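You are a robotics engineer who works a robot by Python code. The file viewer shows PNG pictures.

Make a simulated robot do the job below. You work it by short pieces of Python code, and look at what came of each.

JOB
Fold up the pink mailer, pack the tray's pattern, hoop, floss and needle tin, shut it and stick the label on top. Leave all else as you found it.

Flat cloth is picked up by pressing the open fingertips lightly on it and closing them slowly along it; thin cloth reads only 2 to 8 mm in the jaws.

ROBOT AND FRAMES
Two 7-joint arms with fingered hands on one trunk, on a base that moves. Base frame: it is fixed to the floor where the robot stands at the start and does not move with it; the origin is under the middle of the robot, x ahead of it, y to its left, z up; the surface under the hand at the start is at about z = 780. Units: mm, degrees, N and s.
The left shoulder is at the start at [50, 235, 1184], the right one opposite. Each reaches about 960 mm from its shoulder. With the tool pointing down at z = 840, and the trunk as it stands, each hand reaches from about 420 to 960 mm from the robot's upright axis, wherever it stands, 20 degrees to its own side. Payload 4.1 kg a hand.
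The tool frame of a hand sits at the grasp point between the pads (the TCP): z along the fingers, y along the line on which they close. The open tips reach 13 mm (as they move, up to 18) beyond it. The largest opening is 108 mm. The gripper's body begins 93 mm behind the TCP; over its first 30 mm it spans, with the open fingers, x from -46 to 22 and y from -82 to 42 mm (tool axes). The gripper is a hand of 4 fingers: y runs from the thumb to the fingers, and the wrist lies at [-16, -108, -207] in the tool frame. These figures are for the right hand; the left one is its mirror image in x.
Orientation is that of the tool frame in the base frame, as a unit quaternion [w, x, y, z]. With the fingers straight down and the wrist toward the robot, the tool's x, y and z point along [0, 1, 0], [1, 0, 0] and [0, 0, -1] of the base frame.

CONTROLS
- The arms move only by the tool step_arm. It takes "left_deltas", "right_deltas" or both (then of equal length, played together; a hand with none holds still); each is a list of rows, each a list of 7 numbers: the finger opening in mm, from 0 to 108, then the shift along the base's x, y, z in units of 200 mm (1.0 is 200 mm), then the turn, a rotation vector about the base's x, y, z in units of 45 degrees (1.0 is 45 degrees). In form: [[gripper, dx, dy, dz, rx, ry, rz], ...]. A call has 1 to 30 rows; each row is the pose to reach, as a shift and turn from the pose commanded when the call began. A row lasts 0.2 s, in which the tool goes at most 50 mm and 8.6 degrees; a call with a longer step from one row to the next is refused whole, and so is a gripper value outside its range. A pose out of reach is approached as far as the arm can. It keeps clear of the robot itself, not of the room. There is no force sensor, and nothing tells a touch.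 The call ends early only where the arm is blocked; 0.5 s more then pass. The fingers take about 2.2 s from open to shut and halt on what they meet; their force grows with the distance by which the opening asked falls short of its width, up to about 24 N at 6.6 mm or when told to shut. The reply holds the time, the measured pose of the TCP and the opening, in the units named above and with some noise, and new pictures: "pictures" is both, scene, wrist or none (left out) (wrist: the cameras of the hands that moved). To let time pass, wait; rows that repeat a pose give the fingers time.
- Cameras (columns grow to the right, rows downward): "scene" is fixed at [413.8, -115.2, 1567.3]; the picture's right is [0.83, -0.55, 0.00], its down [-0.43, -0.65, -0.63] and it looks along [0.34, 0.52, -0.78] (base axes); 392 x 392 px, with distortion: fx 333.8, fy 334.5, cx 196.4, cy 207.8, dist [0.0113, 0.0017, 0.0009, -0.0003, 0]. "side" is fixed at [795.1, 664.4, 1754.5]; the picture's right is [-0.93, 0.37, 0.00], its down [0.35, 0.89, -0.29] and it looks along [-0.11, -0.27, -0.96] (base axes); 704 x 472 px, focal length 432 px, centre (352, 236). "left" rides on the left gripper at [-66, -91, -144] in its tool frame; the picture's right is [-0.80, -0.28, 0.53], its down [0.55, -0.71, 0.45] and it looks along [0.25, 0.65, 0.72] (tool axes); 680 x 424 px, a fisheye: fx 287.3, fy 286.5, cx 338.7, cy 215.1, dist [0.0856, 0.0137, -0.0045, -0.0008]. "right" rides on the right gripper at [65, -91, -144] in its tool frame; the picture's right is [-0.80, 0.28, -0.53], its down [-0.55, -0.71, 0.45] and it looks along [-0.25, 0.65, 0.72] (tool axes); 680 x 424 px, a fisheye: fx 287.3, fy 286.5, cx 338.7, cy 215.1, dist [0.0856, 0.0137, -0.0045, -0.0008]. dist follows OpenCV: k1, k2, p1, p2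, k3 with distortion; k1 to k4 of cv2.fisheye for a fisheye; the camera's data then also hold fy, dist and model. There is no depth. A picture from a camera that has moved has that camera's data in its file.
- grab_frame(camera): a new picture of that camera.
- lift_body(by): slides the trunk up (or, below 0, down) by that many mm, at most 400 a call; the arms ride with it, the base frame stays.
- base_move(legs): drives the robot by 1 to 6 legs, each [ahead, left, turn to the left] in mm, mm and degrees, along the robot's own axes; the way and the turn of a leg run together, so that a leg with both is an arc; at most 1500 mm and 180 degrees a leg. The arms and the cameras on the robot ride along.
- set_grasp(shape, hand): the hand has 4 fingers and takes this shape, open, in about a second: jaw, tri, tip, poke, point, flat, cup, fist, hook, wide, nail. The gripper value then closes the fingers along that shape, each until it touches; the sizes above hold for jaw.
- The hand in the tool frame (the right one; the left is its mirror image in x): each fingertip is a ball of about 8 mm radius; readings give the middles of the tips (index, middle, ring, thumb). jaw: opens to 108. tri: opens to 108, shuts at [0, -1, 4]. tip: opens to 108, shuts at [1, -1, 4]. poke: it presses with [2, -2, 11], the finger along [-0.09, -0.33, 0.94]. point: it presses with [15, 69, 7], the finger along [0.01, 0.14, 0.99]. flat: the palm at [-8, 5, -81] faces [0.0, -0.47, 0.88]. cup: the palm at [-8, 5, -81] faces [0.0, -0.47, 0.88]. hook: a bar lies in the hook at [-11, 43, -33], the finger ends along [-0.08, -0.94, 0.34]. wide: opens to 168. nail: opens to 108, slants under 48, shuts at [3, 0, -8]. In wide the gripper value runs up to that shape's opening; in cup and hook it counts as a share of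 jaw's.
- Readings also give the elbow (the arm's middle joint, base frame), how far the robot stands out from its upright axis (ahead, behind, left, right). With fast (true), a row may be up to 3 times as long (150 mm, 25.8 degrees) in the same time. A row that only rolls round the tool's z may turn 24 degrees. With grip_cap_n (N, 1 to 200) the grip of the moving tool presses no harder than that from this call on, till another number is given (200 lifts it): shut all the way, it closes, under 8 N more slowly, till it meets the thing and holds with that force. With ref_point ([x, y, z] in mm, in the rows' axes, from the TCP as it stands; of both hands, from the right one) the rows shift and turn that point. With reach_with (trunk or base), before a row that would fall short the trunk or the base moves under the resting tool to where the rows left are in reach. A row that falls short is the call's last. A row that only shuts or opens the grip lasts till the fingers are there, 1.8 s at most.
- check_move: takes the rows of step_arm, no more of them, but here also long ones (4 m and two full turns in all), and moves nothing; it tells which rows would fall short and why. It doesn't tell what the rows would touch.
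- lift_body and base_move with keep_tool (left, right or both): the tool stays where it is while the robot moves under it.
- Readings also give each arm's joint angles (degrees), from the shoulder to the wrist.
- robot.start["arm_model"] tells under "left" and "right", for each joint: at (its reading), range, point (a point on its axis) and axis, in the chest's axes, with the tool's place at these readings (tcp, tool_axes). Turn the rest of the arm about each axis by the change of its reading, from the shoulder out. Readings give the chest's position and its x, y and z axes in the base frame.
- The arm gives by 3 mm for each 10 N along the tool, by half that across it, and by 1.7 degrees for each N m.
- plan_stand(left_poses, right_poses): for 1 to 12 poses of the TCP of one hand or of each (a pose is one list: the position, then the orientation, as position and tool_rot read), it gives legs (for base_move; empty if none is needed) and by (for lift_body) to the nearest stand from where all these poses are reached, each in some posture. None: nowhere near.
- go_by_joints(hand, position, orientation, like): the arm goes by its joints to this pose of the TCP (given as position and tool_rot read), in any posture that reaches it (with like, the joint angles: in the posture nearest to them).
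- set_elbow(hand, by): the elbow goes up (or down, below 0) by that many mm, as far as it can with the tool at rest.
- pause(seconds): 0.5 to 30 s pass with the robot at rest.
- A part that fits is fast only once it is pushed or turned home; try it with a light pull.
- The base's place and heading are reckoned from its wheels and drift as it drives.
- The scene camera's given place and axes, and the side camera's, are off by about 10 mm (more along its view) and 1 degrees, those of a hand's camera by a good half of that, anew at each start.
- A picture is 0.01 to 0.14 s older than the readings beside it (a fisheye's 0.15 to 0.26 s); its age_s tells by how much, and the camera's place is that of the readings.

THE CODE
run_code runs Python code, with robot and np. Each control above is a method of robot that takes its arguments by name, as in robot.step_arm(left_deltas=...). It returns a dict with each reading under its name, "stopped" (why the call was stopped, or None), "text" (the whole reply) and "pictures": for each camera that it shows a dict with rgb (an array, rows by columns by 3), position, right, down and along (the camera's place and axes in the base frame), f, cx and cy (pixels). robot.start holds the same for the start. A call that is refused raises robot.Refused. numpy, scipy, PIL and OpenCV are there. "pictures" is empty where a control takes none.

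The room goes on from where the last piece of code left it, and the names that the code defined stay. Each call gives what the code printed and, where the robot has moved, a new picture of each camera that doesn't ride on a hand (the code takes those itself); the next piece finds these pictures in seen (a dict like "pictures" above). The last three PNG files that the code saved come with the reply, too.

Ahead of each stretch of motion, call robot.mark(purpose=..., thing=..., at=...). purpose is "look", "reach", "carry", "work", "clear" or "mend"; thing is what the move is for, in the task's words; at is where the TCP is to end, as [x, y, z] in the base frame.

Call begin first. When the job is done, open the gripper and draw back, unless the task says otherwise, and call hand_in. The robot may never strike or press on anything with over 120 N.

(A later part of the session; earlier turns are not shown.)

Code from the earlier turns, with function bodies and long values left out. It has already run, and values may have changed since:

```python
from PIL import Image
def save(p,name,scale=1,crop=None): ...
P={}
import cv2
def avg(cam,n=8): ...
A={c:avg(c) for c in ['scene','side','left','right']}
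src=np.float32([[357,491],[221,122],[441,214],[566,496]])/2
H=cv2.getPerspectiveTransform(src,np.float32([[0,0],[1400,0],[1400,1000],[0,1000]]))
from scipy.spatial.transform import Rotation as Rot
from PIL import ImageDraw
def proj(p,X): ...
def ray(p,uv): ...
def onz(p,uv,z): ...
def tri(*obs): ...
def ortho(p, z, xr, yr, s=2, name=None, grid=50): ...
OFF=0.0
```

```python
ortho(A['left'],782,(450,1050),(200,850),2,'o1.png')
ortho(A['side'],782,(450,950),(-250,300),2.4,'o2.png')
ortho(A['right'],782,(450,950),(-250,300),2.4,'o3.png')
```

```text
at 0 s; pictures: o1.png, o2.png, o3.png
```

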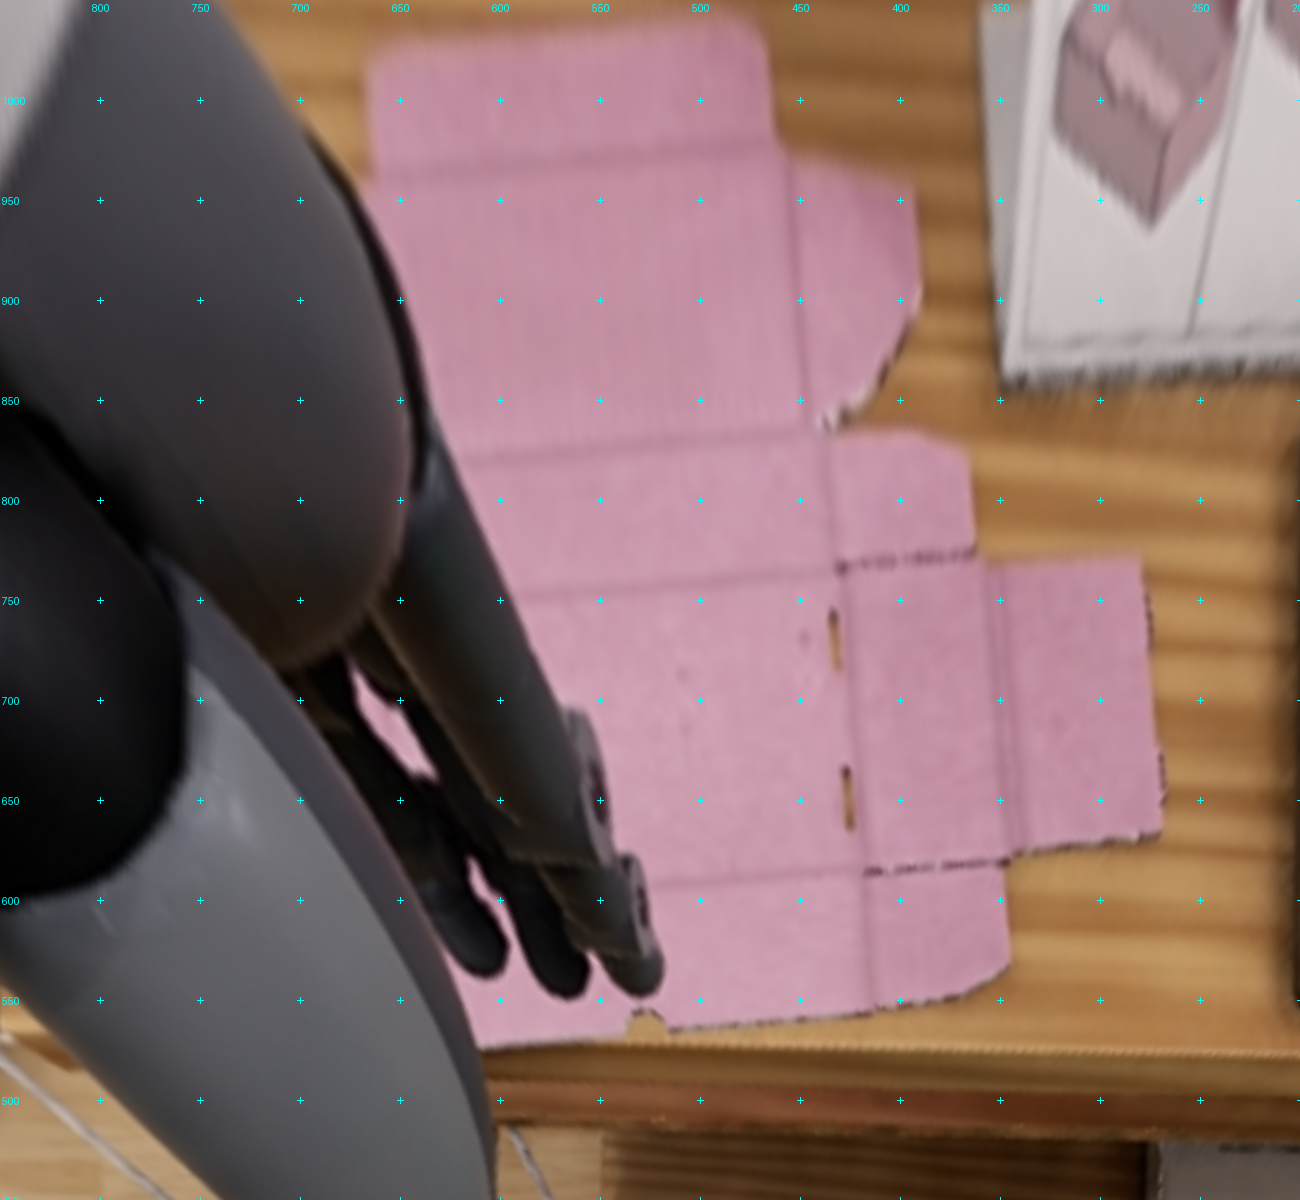

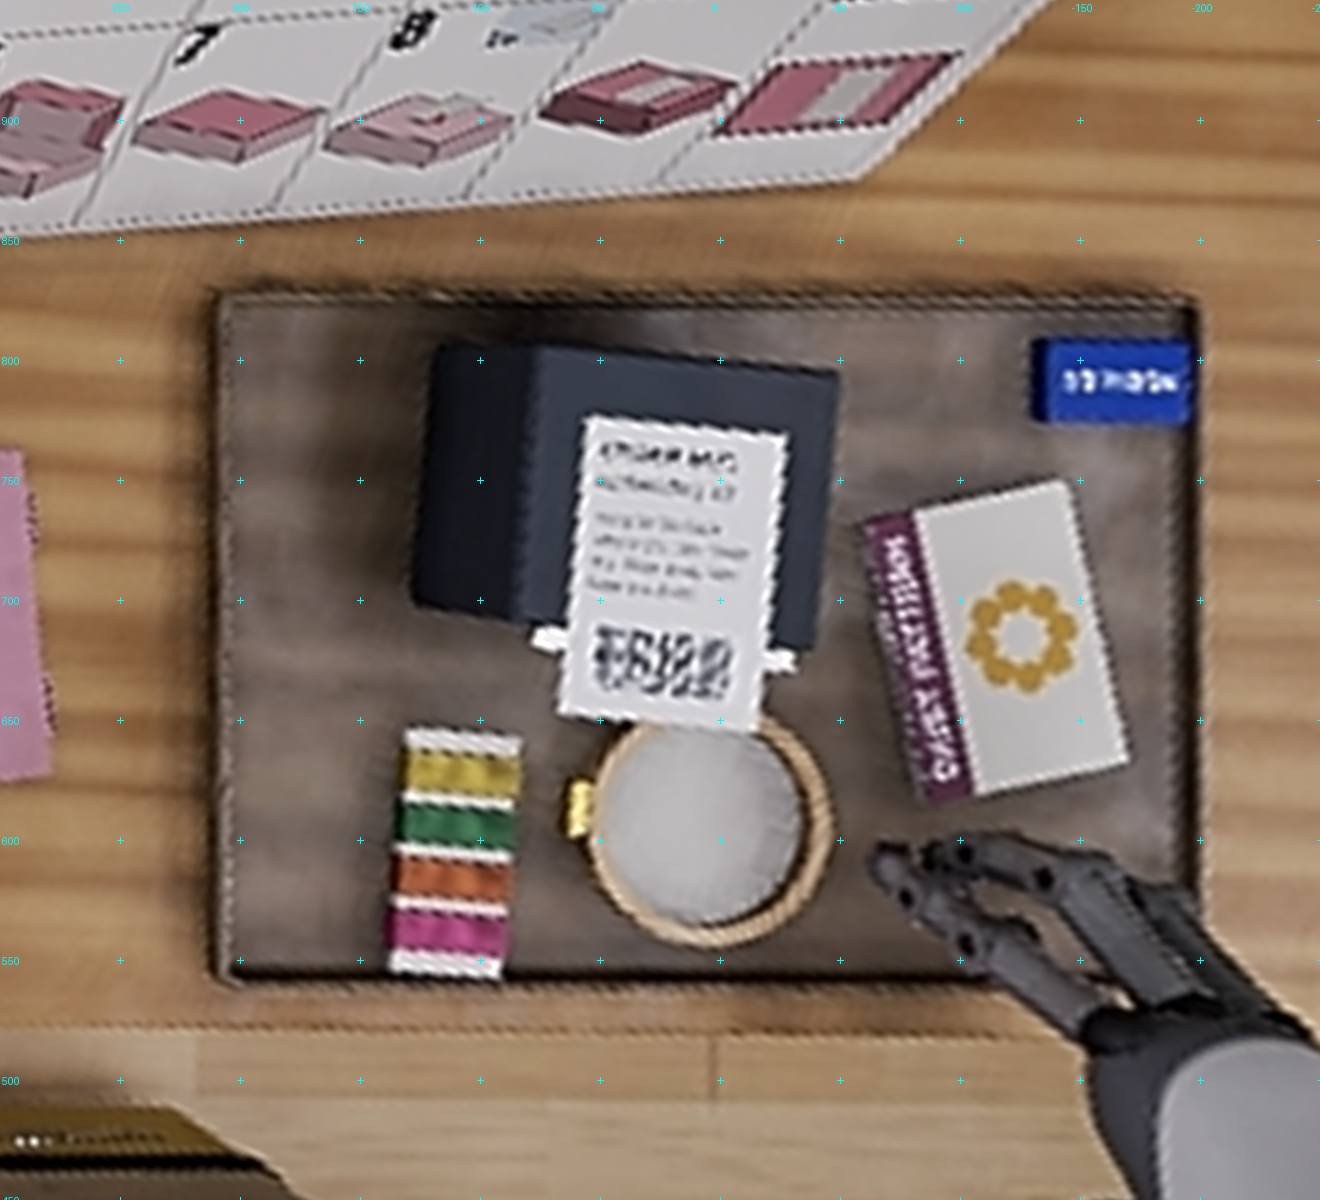

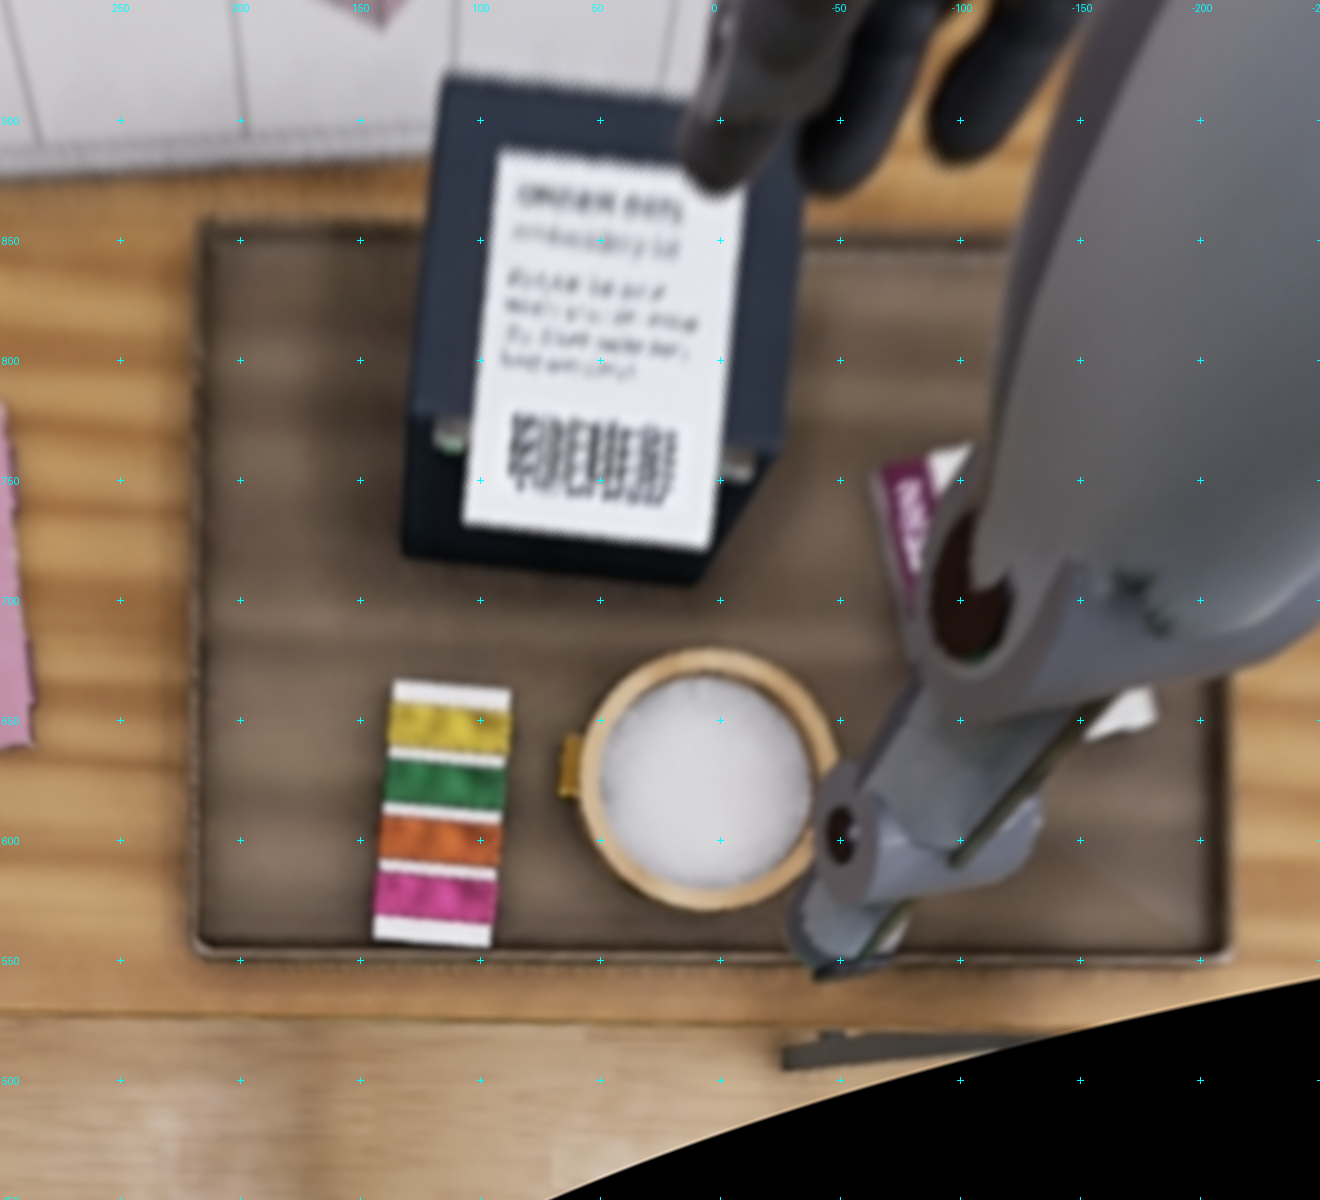

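```python
def Rq(q): return Rot.from_quat([q[1],q[2],q[3],q[0]]).as_matrix()
def qR(R):
    q=Rot.from_matrix(R).as_quat(); return [q[3],q[0],q[1],q[2]]
def tips(r,h): return np.array(r[h+'_position'])+np.array(r[h+'_fingertips'])@Rq(r[h+'_tool_rot']).T
def zoom(p,box,s,pts=None,grid=10):
    x0,y0,x1,y1=box
    M=np.float32([[s,0,-x0*s],[0,s,-y0*s]])
    im=Image.fromarray(cv2.warpAffine(p['rgb'],M,(int((x1-x0)*s),int((y1-y0)*s)),flags=cv2.INTER_CUBIC)); d=ImageDraw.Draw(im)
    if grid:
        for x in range(int(np.ceil(x0/grid)*grid),x1,grid): d.line([(x-x0)*s,0,(x-x0)*s,6],fill=(0,255,255)); d.text(((x-x0)*s-8,8),str(x),fill=(0,255,255))
        for y in range(int(np.ceil(y0/grid)*grid),y1,grid): d.line([0,(y-y0)*s,6,(y-y0)*s],fill=(0,255,255)); d.text((8,(y-y0)*s-5),str(y),fill=(0,255,255))
    if pts is not None:
        for X in pts:
            u,v=(proj(p,X)-[x0,y0])*s; rr=8*p['f']/np.linalg.norm(X-p['position'])*s
            d.ellipse([u-rr,v-rr,u+rr,v+rr],outline=(0,255,0))
    return im
def hcat(ims,name):
    W=sum(i.width for i in ims);H=max(i.height for i in ims);o=Image.new('RGB',(W,H));x=0
    for i in ims:o.paste(i,(x,0));x+=i.width
    o.save(name)
r0=robot.start
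TL,TR=tips(r0,'left'),tips(r0,'right')
hcat([zoom(A['side'],(300,0,390,90),7,TR),zoom(A['side'],(480,160,570,250),7,TL)],'o1.png')
hcat([zoom(A['scene'],(0,170,80,260),7,TL),zoom(A['scene'],(160,280,240,370),7,TR)],'o2.png')
hcat([zoom(A['left'],(250,160,410,410),4,TL,20),zoom(A['right'],(290,160,450,410),4,TR,20)],'o3.png')
```

```text
at 0 s; pictures: o1.png, o2.png, o3.png
```

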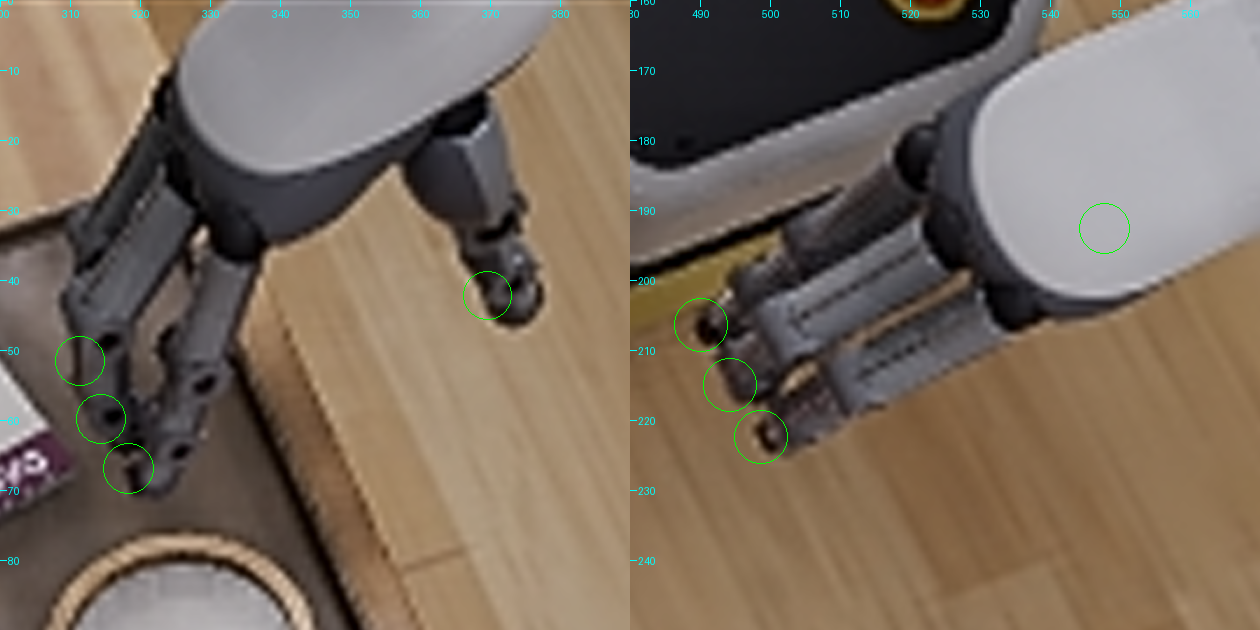

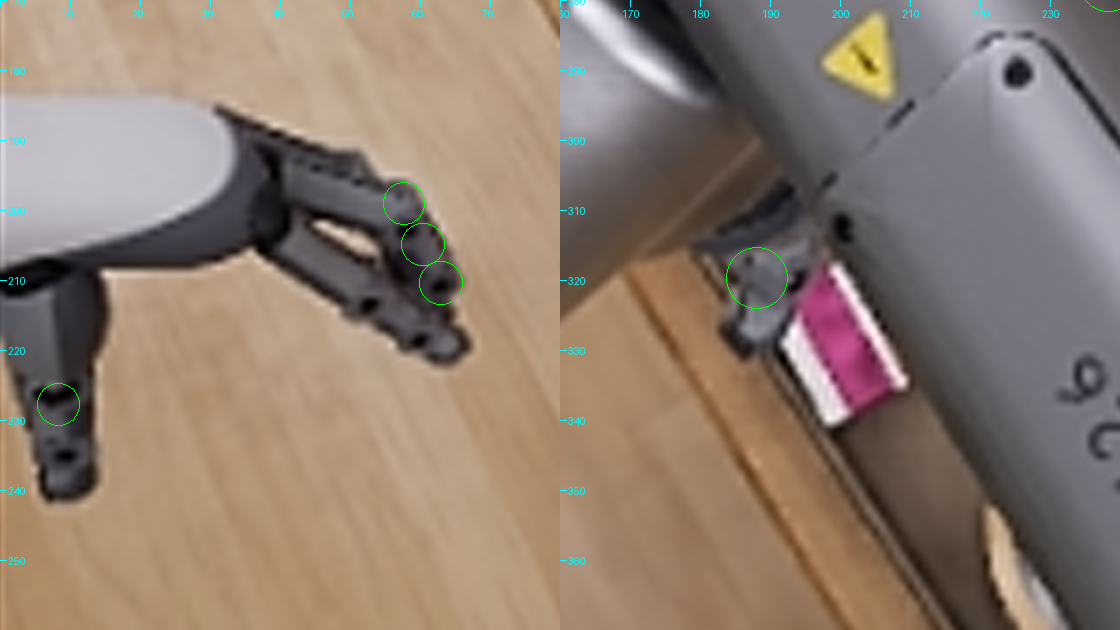

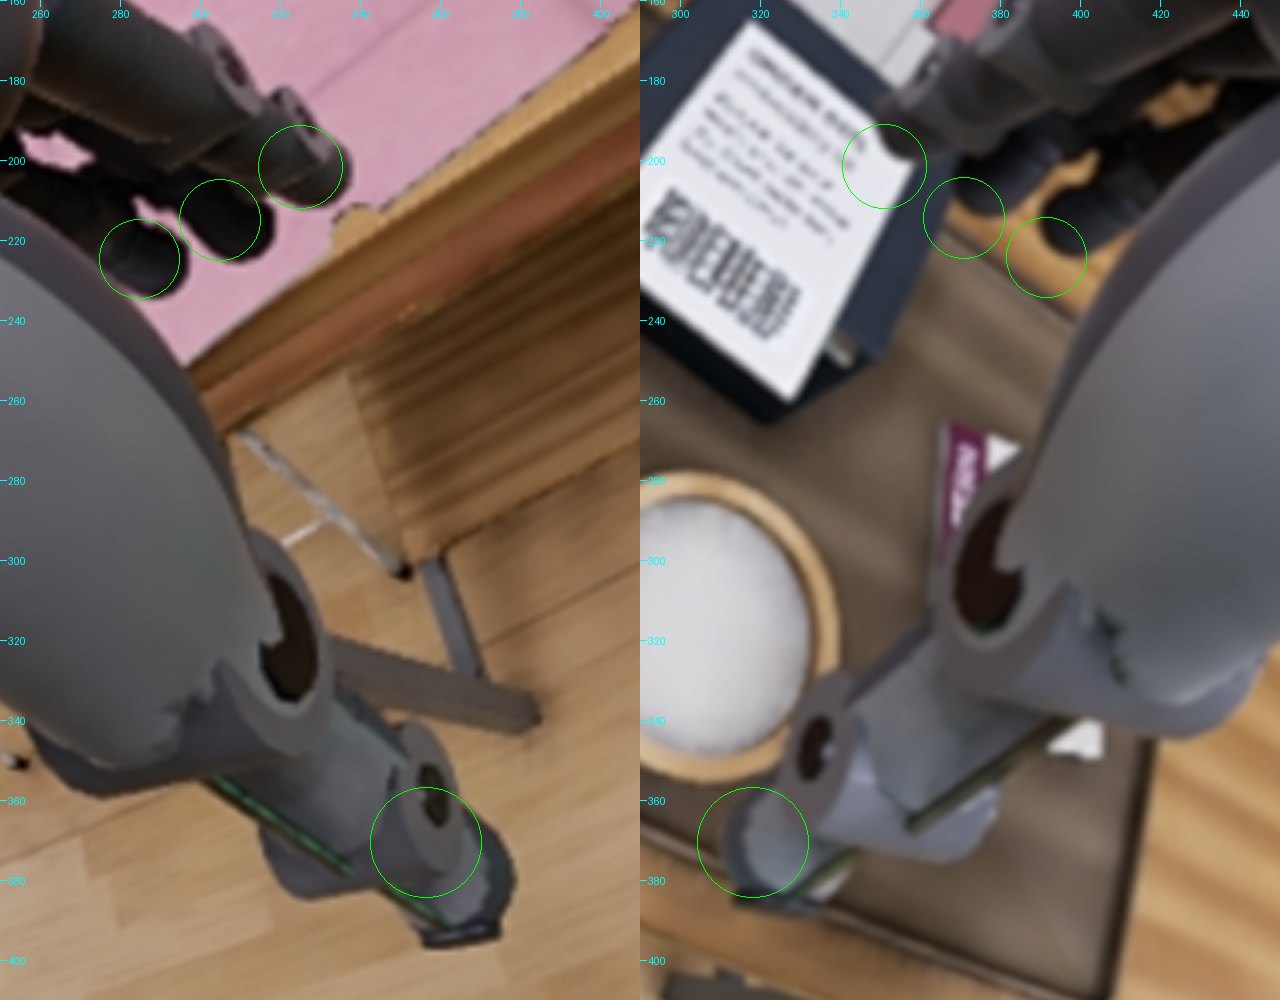

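```python
from scipy.optimize import least_squares
def o2px(c,uv,xr=(450,1050),yr=(200,850),s=2,z=782):
    return proj(A[c],np.array([xr[1]-uv[1]/s,yr[1]-uv[0]/s,z]))
flat={
'sRB':dict(side=(819,660),scene=(860,668),right=(784,622),left=(835,640)),
'sRF':dict(side=(834,815),scene=(877,820),right=(798,785),left=(848,797)),
'sLB':dict(side=(384,700),scene=(443,714)),
'sLF':dict(side=(399,855),scene=(460,868)),
'iRfar':dict(side=(1118,575),right=(1104,535),left=(1141,555)),
'iRnear':dict(side=(1143,846),right=(1128,820),left=(1163,830)),
'dustR':dict(side=(892,211),right=(867,153),left=(914,181)),
'iLfar':dict(side=(77,668),scene=(148,691)),
'iLnear':dict(side=(101,941),scene=(177,954)),
'dustL':dict(side=(232,271),scene=(289,296)),
'notch':dict(side=(634,1024),scene=(686,1030),left=(646,1010)),
'spot':dict(side=(789,657),scene=(832,665),right=(753,620),left=(804,638)),
'card':dict(side=(982,405),scene=(1015,411),right=(957,357),left=(1003,385)),
'earFR':dict(side=(994,975),right=(972,958),left=(1011,965)),
'earBR':dict(side=(947,474),scene=(987,483),right=(925,429),left=(967,452)),
}
obs=[] # cam,name,uv
for n,d in flat.items():
    for c,uv in d.items(): obs.append((c,n,o2px(c,uv)))
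free={'lab0':((585,415),(500,150)),'lab1':((789,435),(747,172)),'lab2':((757,731),(710,549)),'lab3':((558,712),(463,523)),
'fl0':((407,729),(394,681)),'fl1':((522,738),(511,690)),'fl2':((500,978),(490,946)),'fl3':((388,970),(373,937)),'hoop':((711,824),(711,779))}
for n,(a,b) in free.items():
    obs.append(('side',n,o2px('side',a,(450,950),(-250,300),2.4)));obs.append(('right',n,o2px('right',b,(450,950),(-250,300),2.4)))
known=[('left',TL[0],(327.5,202.5)),('left',TL[1],(308,215.5)),('left',TL[2],(287,224.5)),('left',TL[3],(364.5,380.5)),
('right',TR[0],(358,190)),('right',TR[1],(377,203.5)),('right',TR[2],(400,213)),('right',TR[3],(324.5,371.5)),
('side',TR[0],(322,67)),('side',TR[3],(373.8,43)),('side',TL[0],(491.5,206.5)),('side',TL[1],(496,215)),('side',TL[2],(501,222.5)),
('scene',TL[0],(63.8,219)),('scene',TL[3],(9.5,238)),('scene',TR[3],(187.5,327))]
cams=['side','scene','left','right']
def corr(p,v):
    q=dict(p);B=np.stack([p['right'],p['down'],p['along']],1)
    U,S,Vt=np.linalg.svd(B);B=U@Vt
    q['position']=p['position']+B@v[:3]; B=B@Rot.from_rotvec(np.radians(v[3:6])).as_matrix()
    q['right'],q['down'],q['along']=B.T; return q
names=list(flat)+list(free)
def unpack(x):
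    C={c:corr(A[c],x[6*i:6*i+6]) for i,c in enumerate(cams)}
    return C,x[24],dict(zip(names,x[25:].reshape(-1,3)))
def res(x):
    C,zt,X=unpack(x);r=[]
    for c,n,uv in obs: r+=list((proj(C[c],X[n])-uv)/0.5)
    for c,Xk,uv in known: r+=list((proj(C[c],Xk)-uv)/(1.5 if c in('left','right') else 0.8))
    for n in flat: r.append((X[n][2]-zt)/0.7)
    for i,c in enumerate(cams):
        s=np.array([8,8,12,1,1,1.]) if i<2 else np.array([4,4,6,.6,.6,.6])
        r+=list(x[6*i:6*i+6]/s)
    r.append((zt-782)/10)
    return np.array(r)
x0=np.r_[np.zeros(24),782,np.concatenate([tri(*[(A[c],uv) for c,m,uv in obs if m==n])[0] for n in names])]
sol=least_squares(res,x0,loss='soft_l1')
C,zt,X=unpack(sol.x)
np.set_printoptions(precision=1,suppress=True,linewidth=160)
print(sol.cost,zt, np.sqrt(np.diag(np.linalg.inv(sol.jac.T@sol.jac)))[24:31]);print(np.round(sol.x[:24].reshape(4,6),2))
for n in names:print(n,X[n])
for c,Xk,uv in known:print(c,proj(C[c],Xk)-uv)
CV={c:sol.x[6*i:6*i+6].copy() for i,c in enumerate(cams)}
ortho(C['side'],zt,(450,1050),(200,850),2,'o1.png')
```

```text
21.004118268836837 782.7606139945769 [1.5 1.5 1.3 1.6 1.4 1.2 1.6]
[[-2.8 -4.3 -5.1 -0.3 -0.3  0.1]
 [ 9.6 -5.6 -4.5  0.7 -0.5  1.1]
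 [-2.5 -1.3  6.6 -0.3 -0.2 -0.1]
 [-4.3  7.2 12.4 -0.1  0.1 -0.1]]
sRB [728.2 438.5 783.1]
sRF [650.6 431.6 783.3]
sLB [707.8 656.6 782.8]
sLF [629.7 649.1 782.7]
iRfar [771.  287.3 782.6]
iRnear [635.  275.7 782.6]
dustR [953.6 400.6 782.6]
iLfar [723.4 811.1 782.7]
iLnear [586.8 798.7 782.7]
dustL [923.3 733.3 782.7]
notch [545.7 530.9 783. ]
spot [729.5 453.6 782.9]
card [855.7 356.6 782.7]
earFR [569.  350.3 782.4]
earBR [821.5 373.1 782.5]
lab0 [786.4 100.5 860.3]
lab1 [778.5  24.2 861.8]
lab2 [664.4  34.4 858.5]
lab3 [671.6 111.6 859.4]
fl0 [655.7 131.9 791.6]
fl1 [651.6  86.4 793.4]
fl2 [552.7  94.4 792.2]
fl3 [556.2 139.9 791.5]
hoop [616.7   9.6 795.1]
left [ 1.5 -0.7]
left [ 0.2 -0. ]
left [0.3 0.8]
left [-1.8 -2.8]
right [-0.5  0.6]
right [1.2 1.1]
right [-0.2  2.1]
right [-0.2 -1.1]
side [-0.2  0.7]
side [-0.8 -0.2]
side [ 1.7 -0. ]
side [1.3 0.1]
side [ 0.8 -0.1]
scene [-0.5  0.2]
scene [ 0.  -0.5]
scene [ 0.3 -0.3]
at 0 s; pictures: o1.png
```

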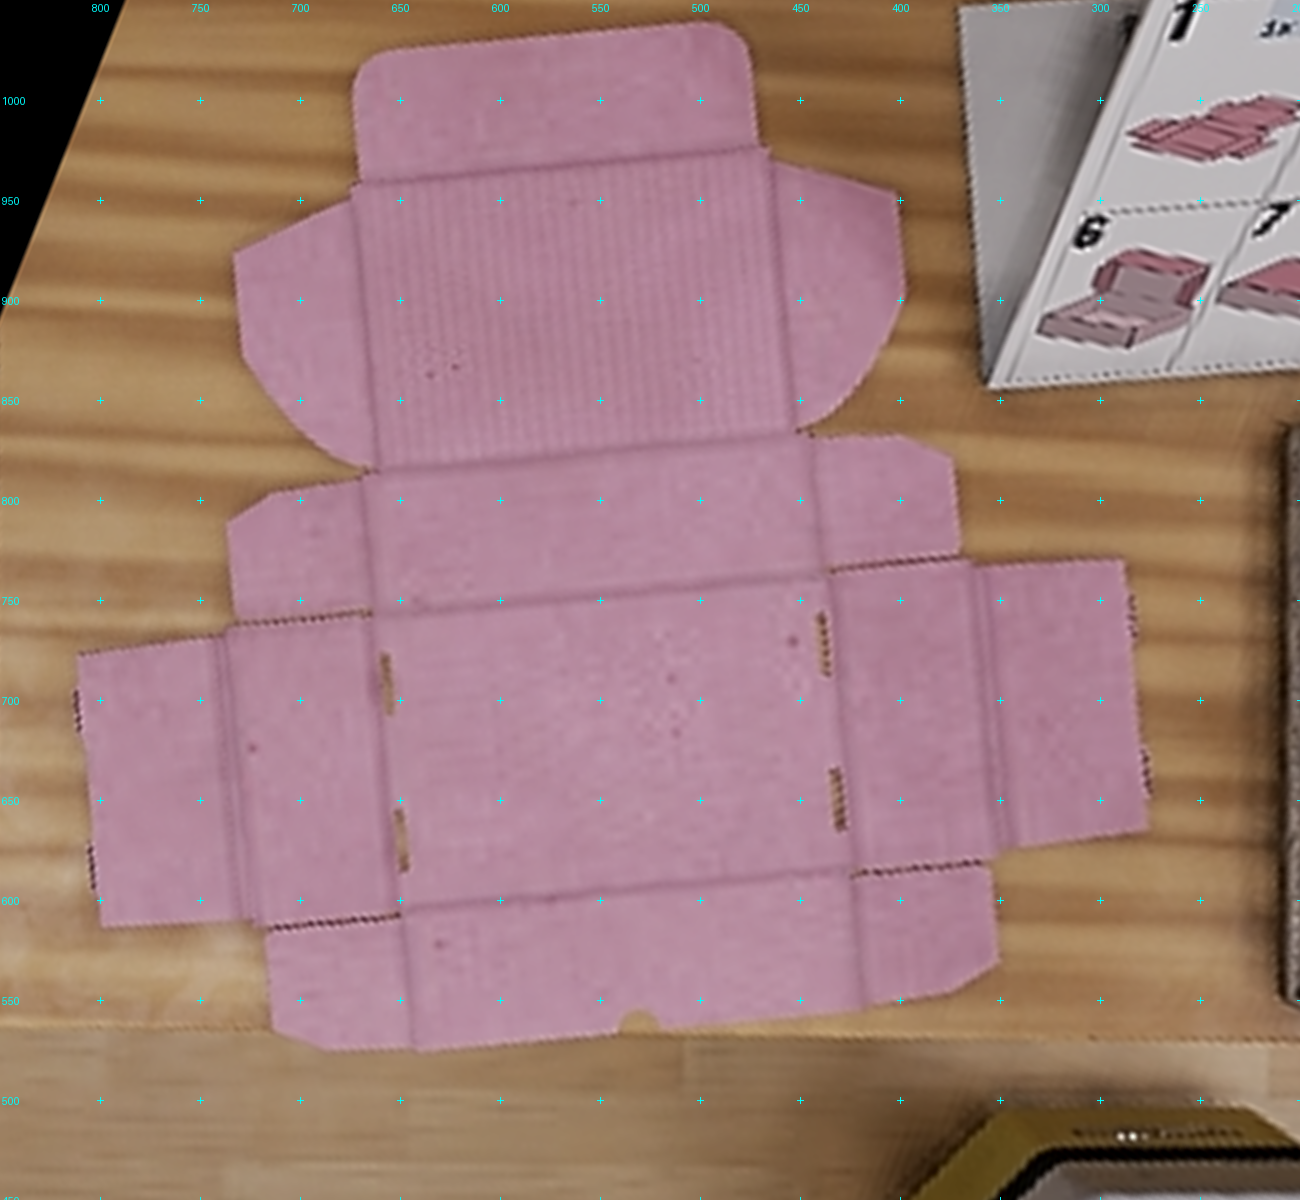

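```python
def cam(name,n=4):
    return corr(avg(name,n),CV[name])
def Rz(a): return Rot.from_euler('z',a,degrees=True).as_matrix()
def Rx(a): return Rot.from_euler('x',a,degrees=True).as_matrix()
def Ry(a): return Rot.from_euler('y',a,degrees=True).as_matrix()
BOX=dict(o=np.array([679.1,544.0,780.]),a=5.4)
def b2w(p): return BOX['o']+np.asarray(p,float)@Rz(BOX['a']).T
def w2b(p): return (np.asarray(p,float)-BOX['o'])@Rz(BOX['a'])
def inbox(p):
    q=dict(p);R=Rz(BOX['a']);q['position']=w2b(p['position'])
    for k in('right','down','along'):q[k]=p[k]@R
    return q
ortho(inbox(C['side']),2.8,(-170,380),(-290,290),2.4,'o1.png',grid=20)
p=inbox(C['side'])
def prof(p,a,b,w,n=None):
    a=np.array(a,float);b=np.array(b,float);L=np.linalg.norm(b-a);t=np.arange(0,L,0.25);d=(b-a)/L;nn=np.array([-d[1],d[0]])
    ws=np.linspace(-w,w,41)
    Pn=a+t[:,None,None]*d+ws[None,:,None]*nn
    uv=proj(p,np.concatenate([Pn,np.full(Pn.shape[:2]+(1,),2.8)],-1)).astype(np.float32)
    return a+t[:,None]*d,cv2.remap(p['rgb'].astype(np.float32),uv[...,0],uv[...,1],cv2.INTER_CUBIC).mean(1)
from scipy.signal import find_peaks
for a,b,w in[((-170,50),(380,50),30),((-170,-50),(380,-50),30),((0,-290),(0,290),18),((105,-200),(105,200),18),((-105,-200),(-105,200),18),((230,-200),(230,200),18),((320,-200),(320,200),10)]:
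    t,v=prof(p,a,b,w); pk,_=find_peaks(-v.sum(1),prominence=15); g=np.gradient(v[:,2]-v[:,1]); e,_=find_peaks(abs(g),height=2.5,distance=20)
    print(a,'creases',t[pk].tolist(),'edges',t[e].tolist())
```

```text
(-170, 50) creases [[-147.25, 50.0], [-74.25, 50.0], [73.75, 50.0], [144.5, 50.0], [289.25, 50.0], [356.75, 50.0]] edges []
(-170, -50) creases [[-74.25, -50.0], [73.5, -50.0], [145.0, -50.0], [289.0, -50.0], [350.25, -50.0], [356.75, -50.0]] edges []
(0, -290) creases [[0.0, -265.25], [0.0, -215.0], [0.0, -193.5], [0.0, -186.75], [0.0, -115.5], [0.0, -32.25], [0.0, 115.0], [0.0, 187.25], [0.0, 193.25], [0.0, 264.5]] edges []
(105, -200) creases [[105.0, -185.0], [105.0, -177.75], [105.0, -112.5], [105.0, 112.5], [105.0, 184.0]] edges []
(-105, -200) creases [[-105.0, -184.75], [-105.0, -169.75], [-105.0, -113.0], [-105.0, 29.25], [-105.0, 95.75], [-105.0, 112.75], [-105.0, 184.25]] edges []
(230, -200) creases [[230.0, -169.5], [230.0, -105.5], [230.0, -95.0], [230.0, -87.75], [230.0, -65.0], [230.0, -57.25], [230.0, -33.75], [230.0, -26.25], [230.0, -18.75], [230.0, -11.0], [230.0, -3.5], [230.0, 4.0], [230.0, 11.5], [230.0, 19.75], [230.0, 35.5], [230.0, 43.0], [230.0, 50.75], [230.0, 58.25], [230.0, 65.5], [230.0, 73.0], [230.0, 81.0], [230.0, 88.25], [230.0, 103.25], [230.0, 167.75]] edges [[230.0, 166.25]]
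(320, -200) creases [[320.0, -103.0], [320.0, -96.0], [320.0, 23.25], [320.0, 41.75], [320.0, 101.25]] edges [[320.0, 99.75]]
at 0 s; pictures: o1.png
```

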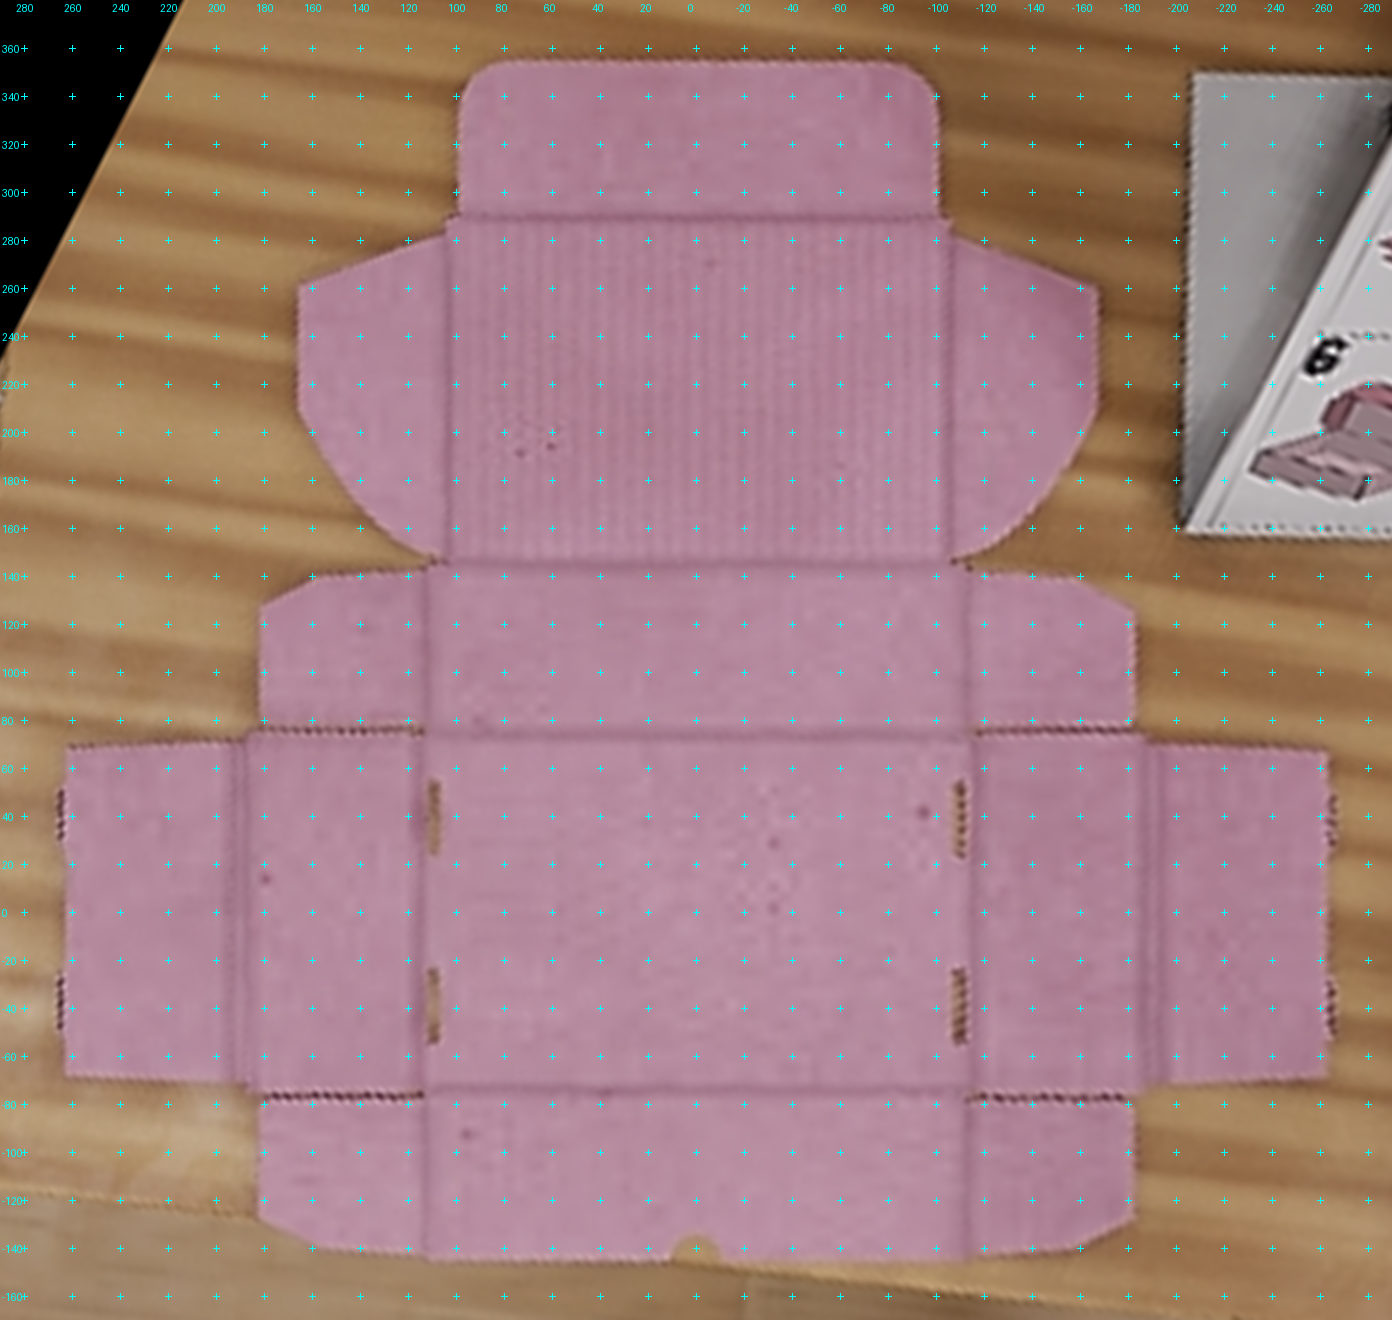

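```python
zoom(C['left'],(280,50,470,270),6,grid=20).save('o1.png')
a=ortho(C['side'],0,(-900,1200),(-700,1700),0.3,grid=200); b=ortho(C['scene'],0,(-900,1200),(-700,1700),0.3,grid=200)
hcat([a,b],'o2.png')
zoom(C['right'],(0,40,220,220),6,grid=20).save('o3.png')
```

```text
at 0 s; pictures: o1.png, o2.png, o3.png
```

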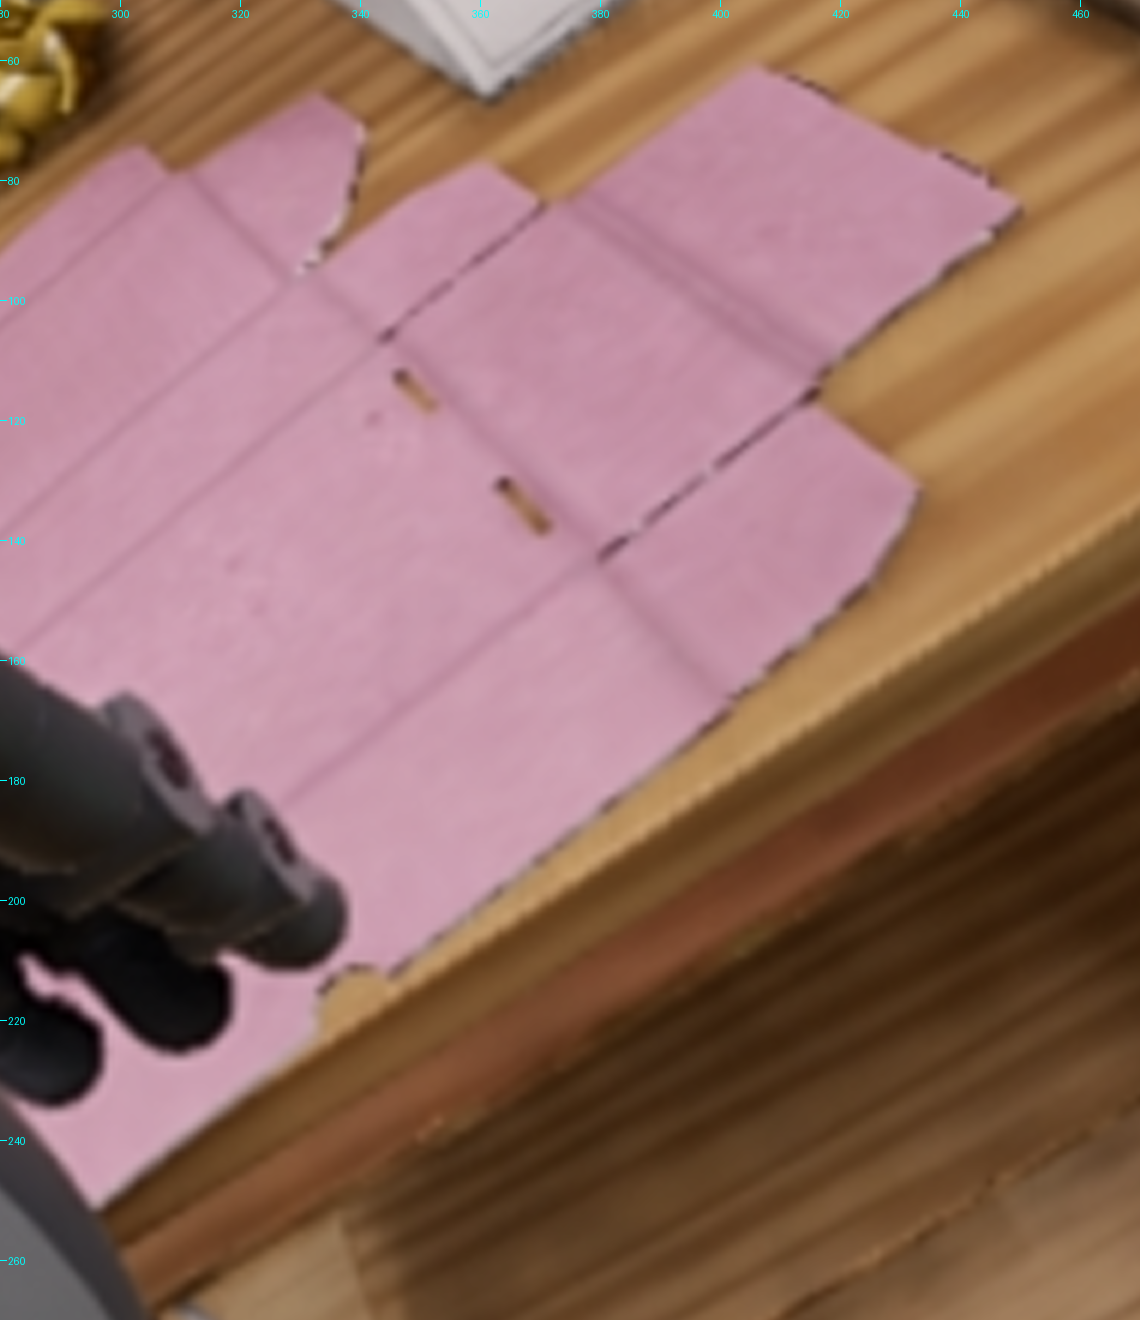

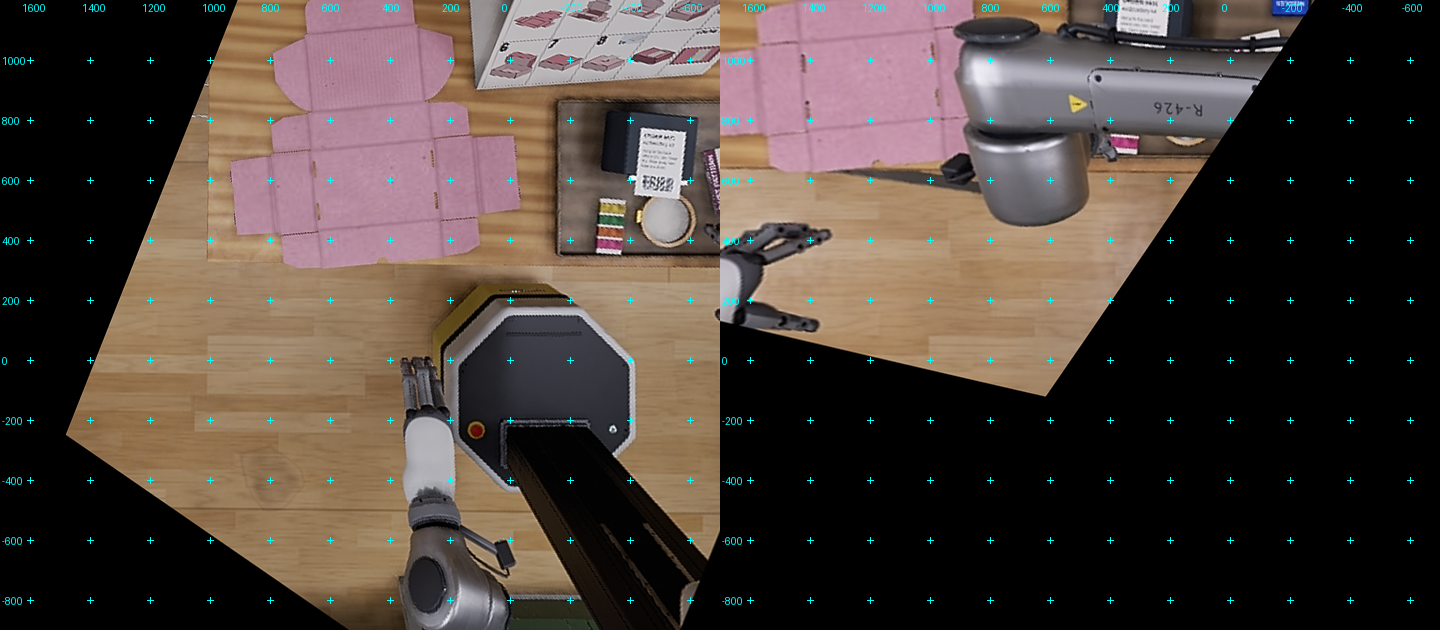

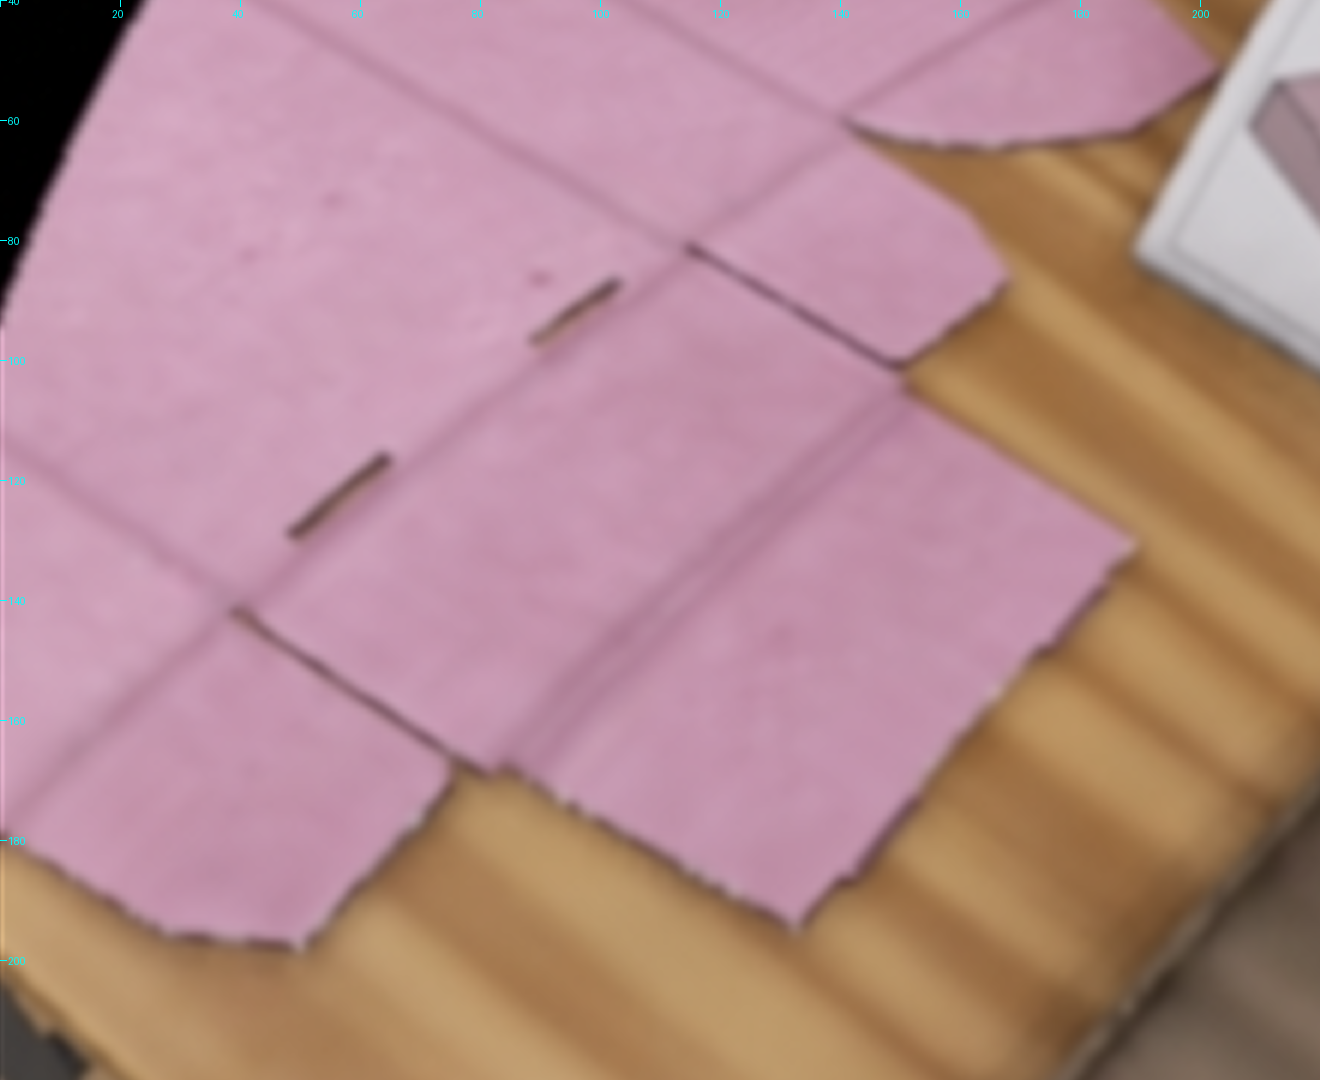

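```python
def totool(r,h,X): return (X-np.array(r[h+'_position']))@Rq(r[h+'_tool_rot'])
for n,o in dict(MCP=[('scene',(38.5,201)),('side',(521,181)),('left',(228,172))],PIP=[('scene',(53,213.5)),('left',(308,177))],DIP=[('scene',(59.5,218.5)),('left',(322,188))],
  tIP=[('scene',(9.5,235)),('left',(358,359))],tMCP=[('scene',(8.5,226.5)),('left',(322,322))]).items():
    Xp,e=tri(*[(C[c],uv) for c,uv in o]); print('L',n,totool(r0,'left',Xp),np.round(e,1))
for n,o in dict(PIP=[('side',(329,54.5)),('right',(376.5,164))],DIP=[('side',(325.5,64.5)),('right',(363,177))],tMCP=[('side',(371,32)),('right',(377,303))]).items():
    Xp,e=tri(*[(C[c],uv) for c,uv in o]); print('R',n,totool(r0,'right',Xp),np.round(e,1))
# silhouettes on the plane tool x=0
def toolview(p,r,h,x=0,name=None):
    R=Rq(r[h+'_tool_rot']);o=np.array(r[h+'_position'])
    q=dict(p); M=R@np.array([[0,0,1],[0,-1,0],[-1,0,0.]]).T  # local x=-tool z, y=-tool y, z=tool x
    M=np.stack([-R[:,2],-R[:,1],-R[:,0]],1)
    q['position']=(p['position']-o)@M
    for k in('right','down','along'):q[k]=p[k]@M
    return ortho(q,-x,(-40,300),(-120,220),2,name,grid=20)
hcat([toolview(C['scene'],r0,'left',-9),toolview(C['side'],r0,'right',9)],'o1.png')
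zoom(C['side'],(470,60,704,260),5,grid=20).save('o2.png')
```

```text
L MCP [ -9.1  30.5 -84.6] [4.  7.  9.4]
L PIP [-17.8  47.4 -37. ] [0.3 0.3]
L DIP [-16.9  55.2 -14.4] [2.1 2.1]
L tIP [ -2.8 -55.4 -16.3] [0.3 0.3]
L tMCP [ -9.8 -44.9 -49.4] [0.8 0.8]
R PIP [ 18.2  45.1 -37.3] [1.7 1.7]
R DIP [ 16.6  54.9 -13.7] [0.9 0.9]
R tMCP [ 12.3 -46.4 -56.4] [0.2 0.2]
at 0 s; pictures: o1.png, o2.png
```

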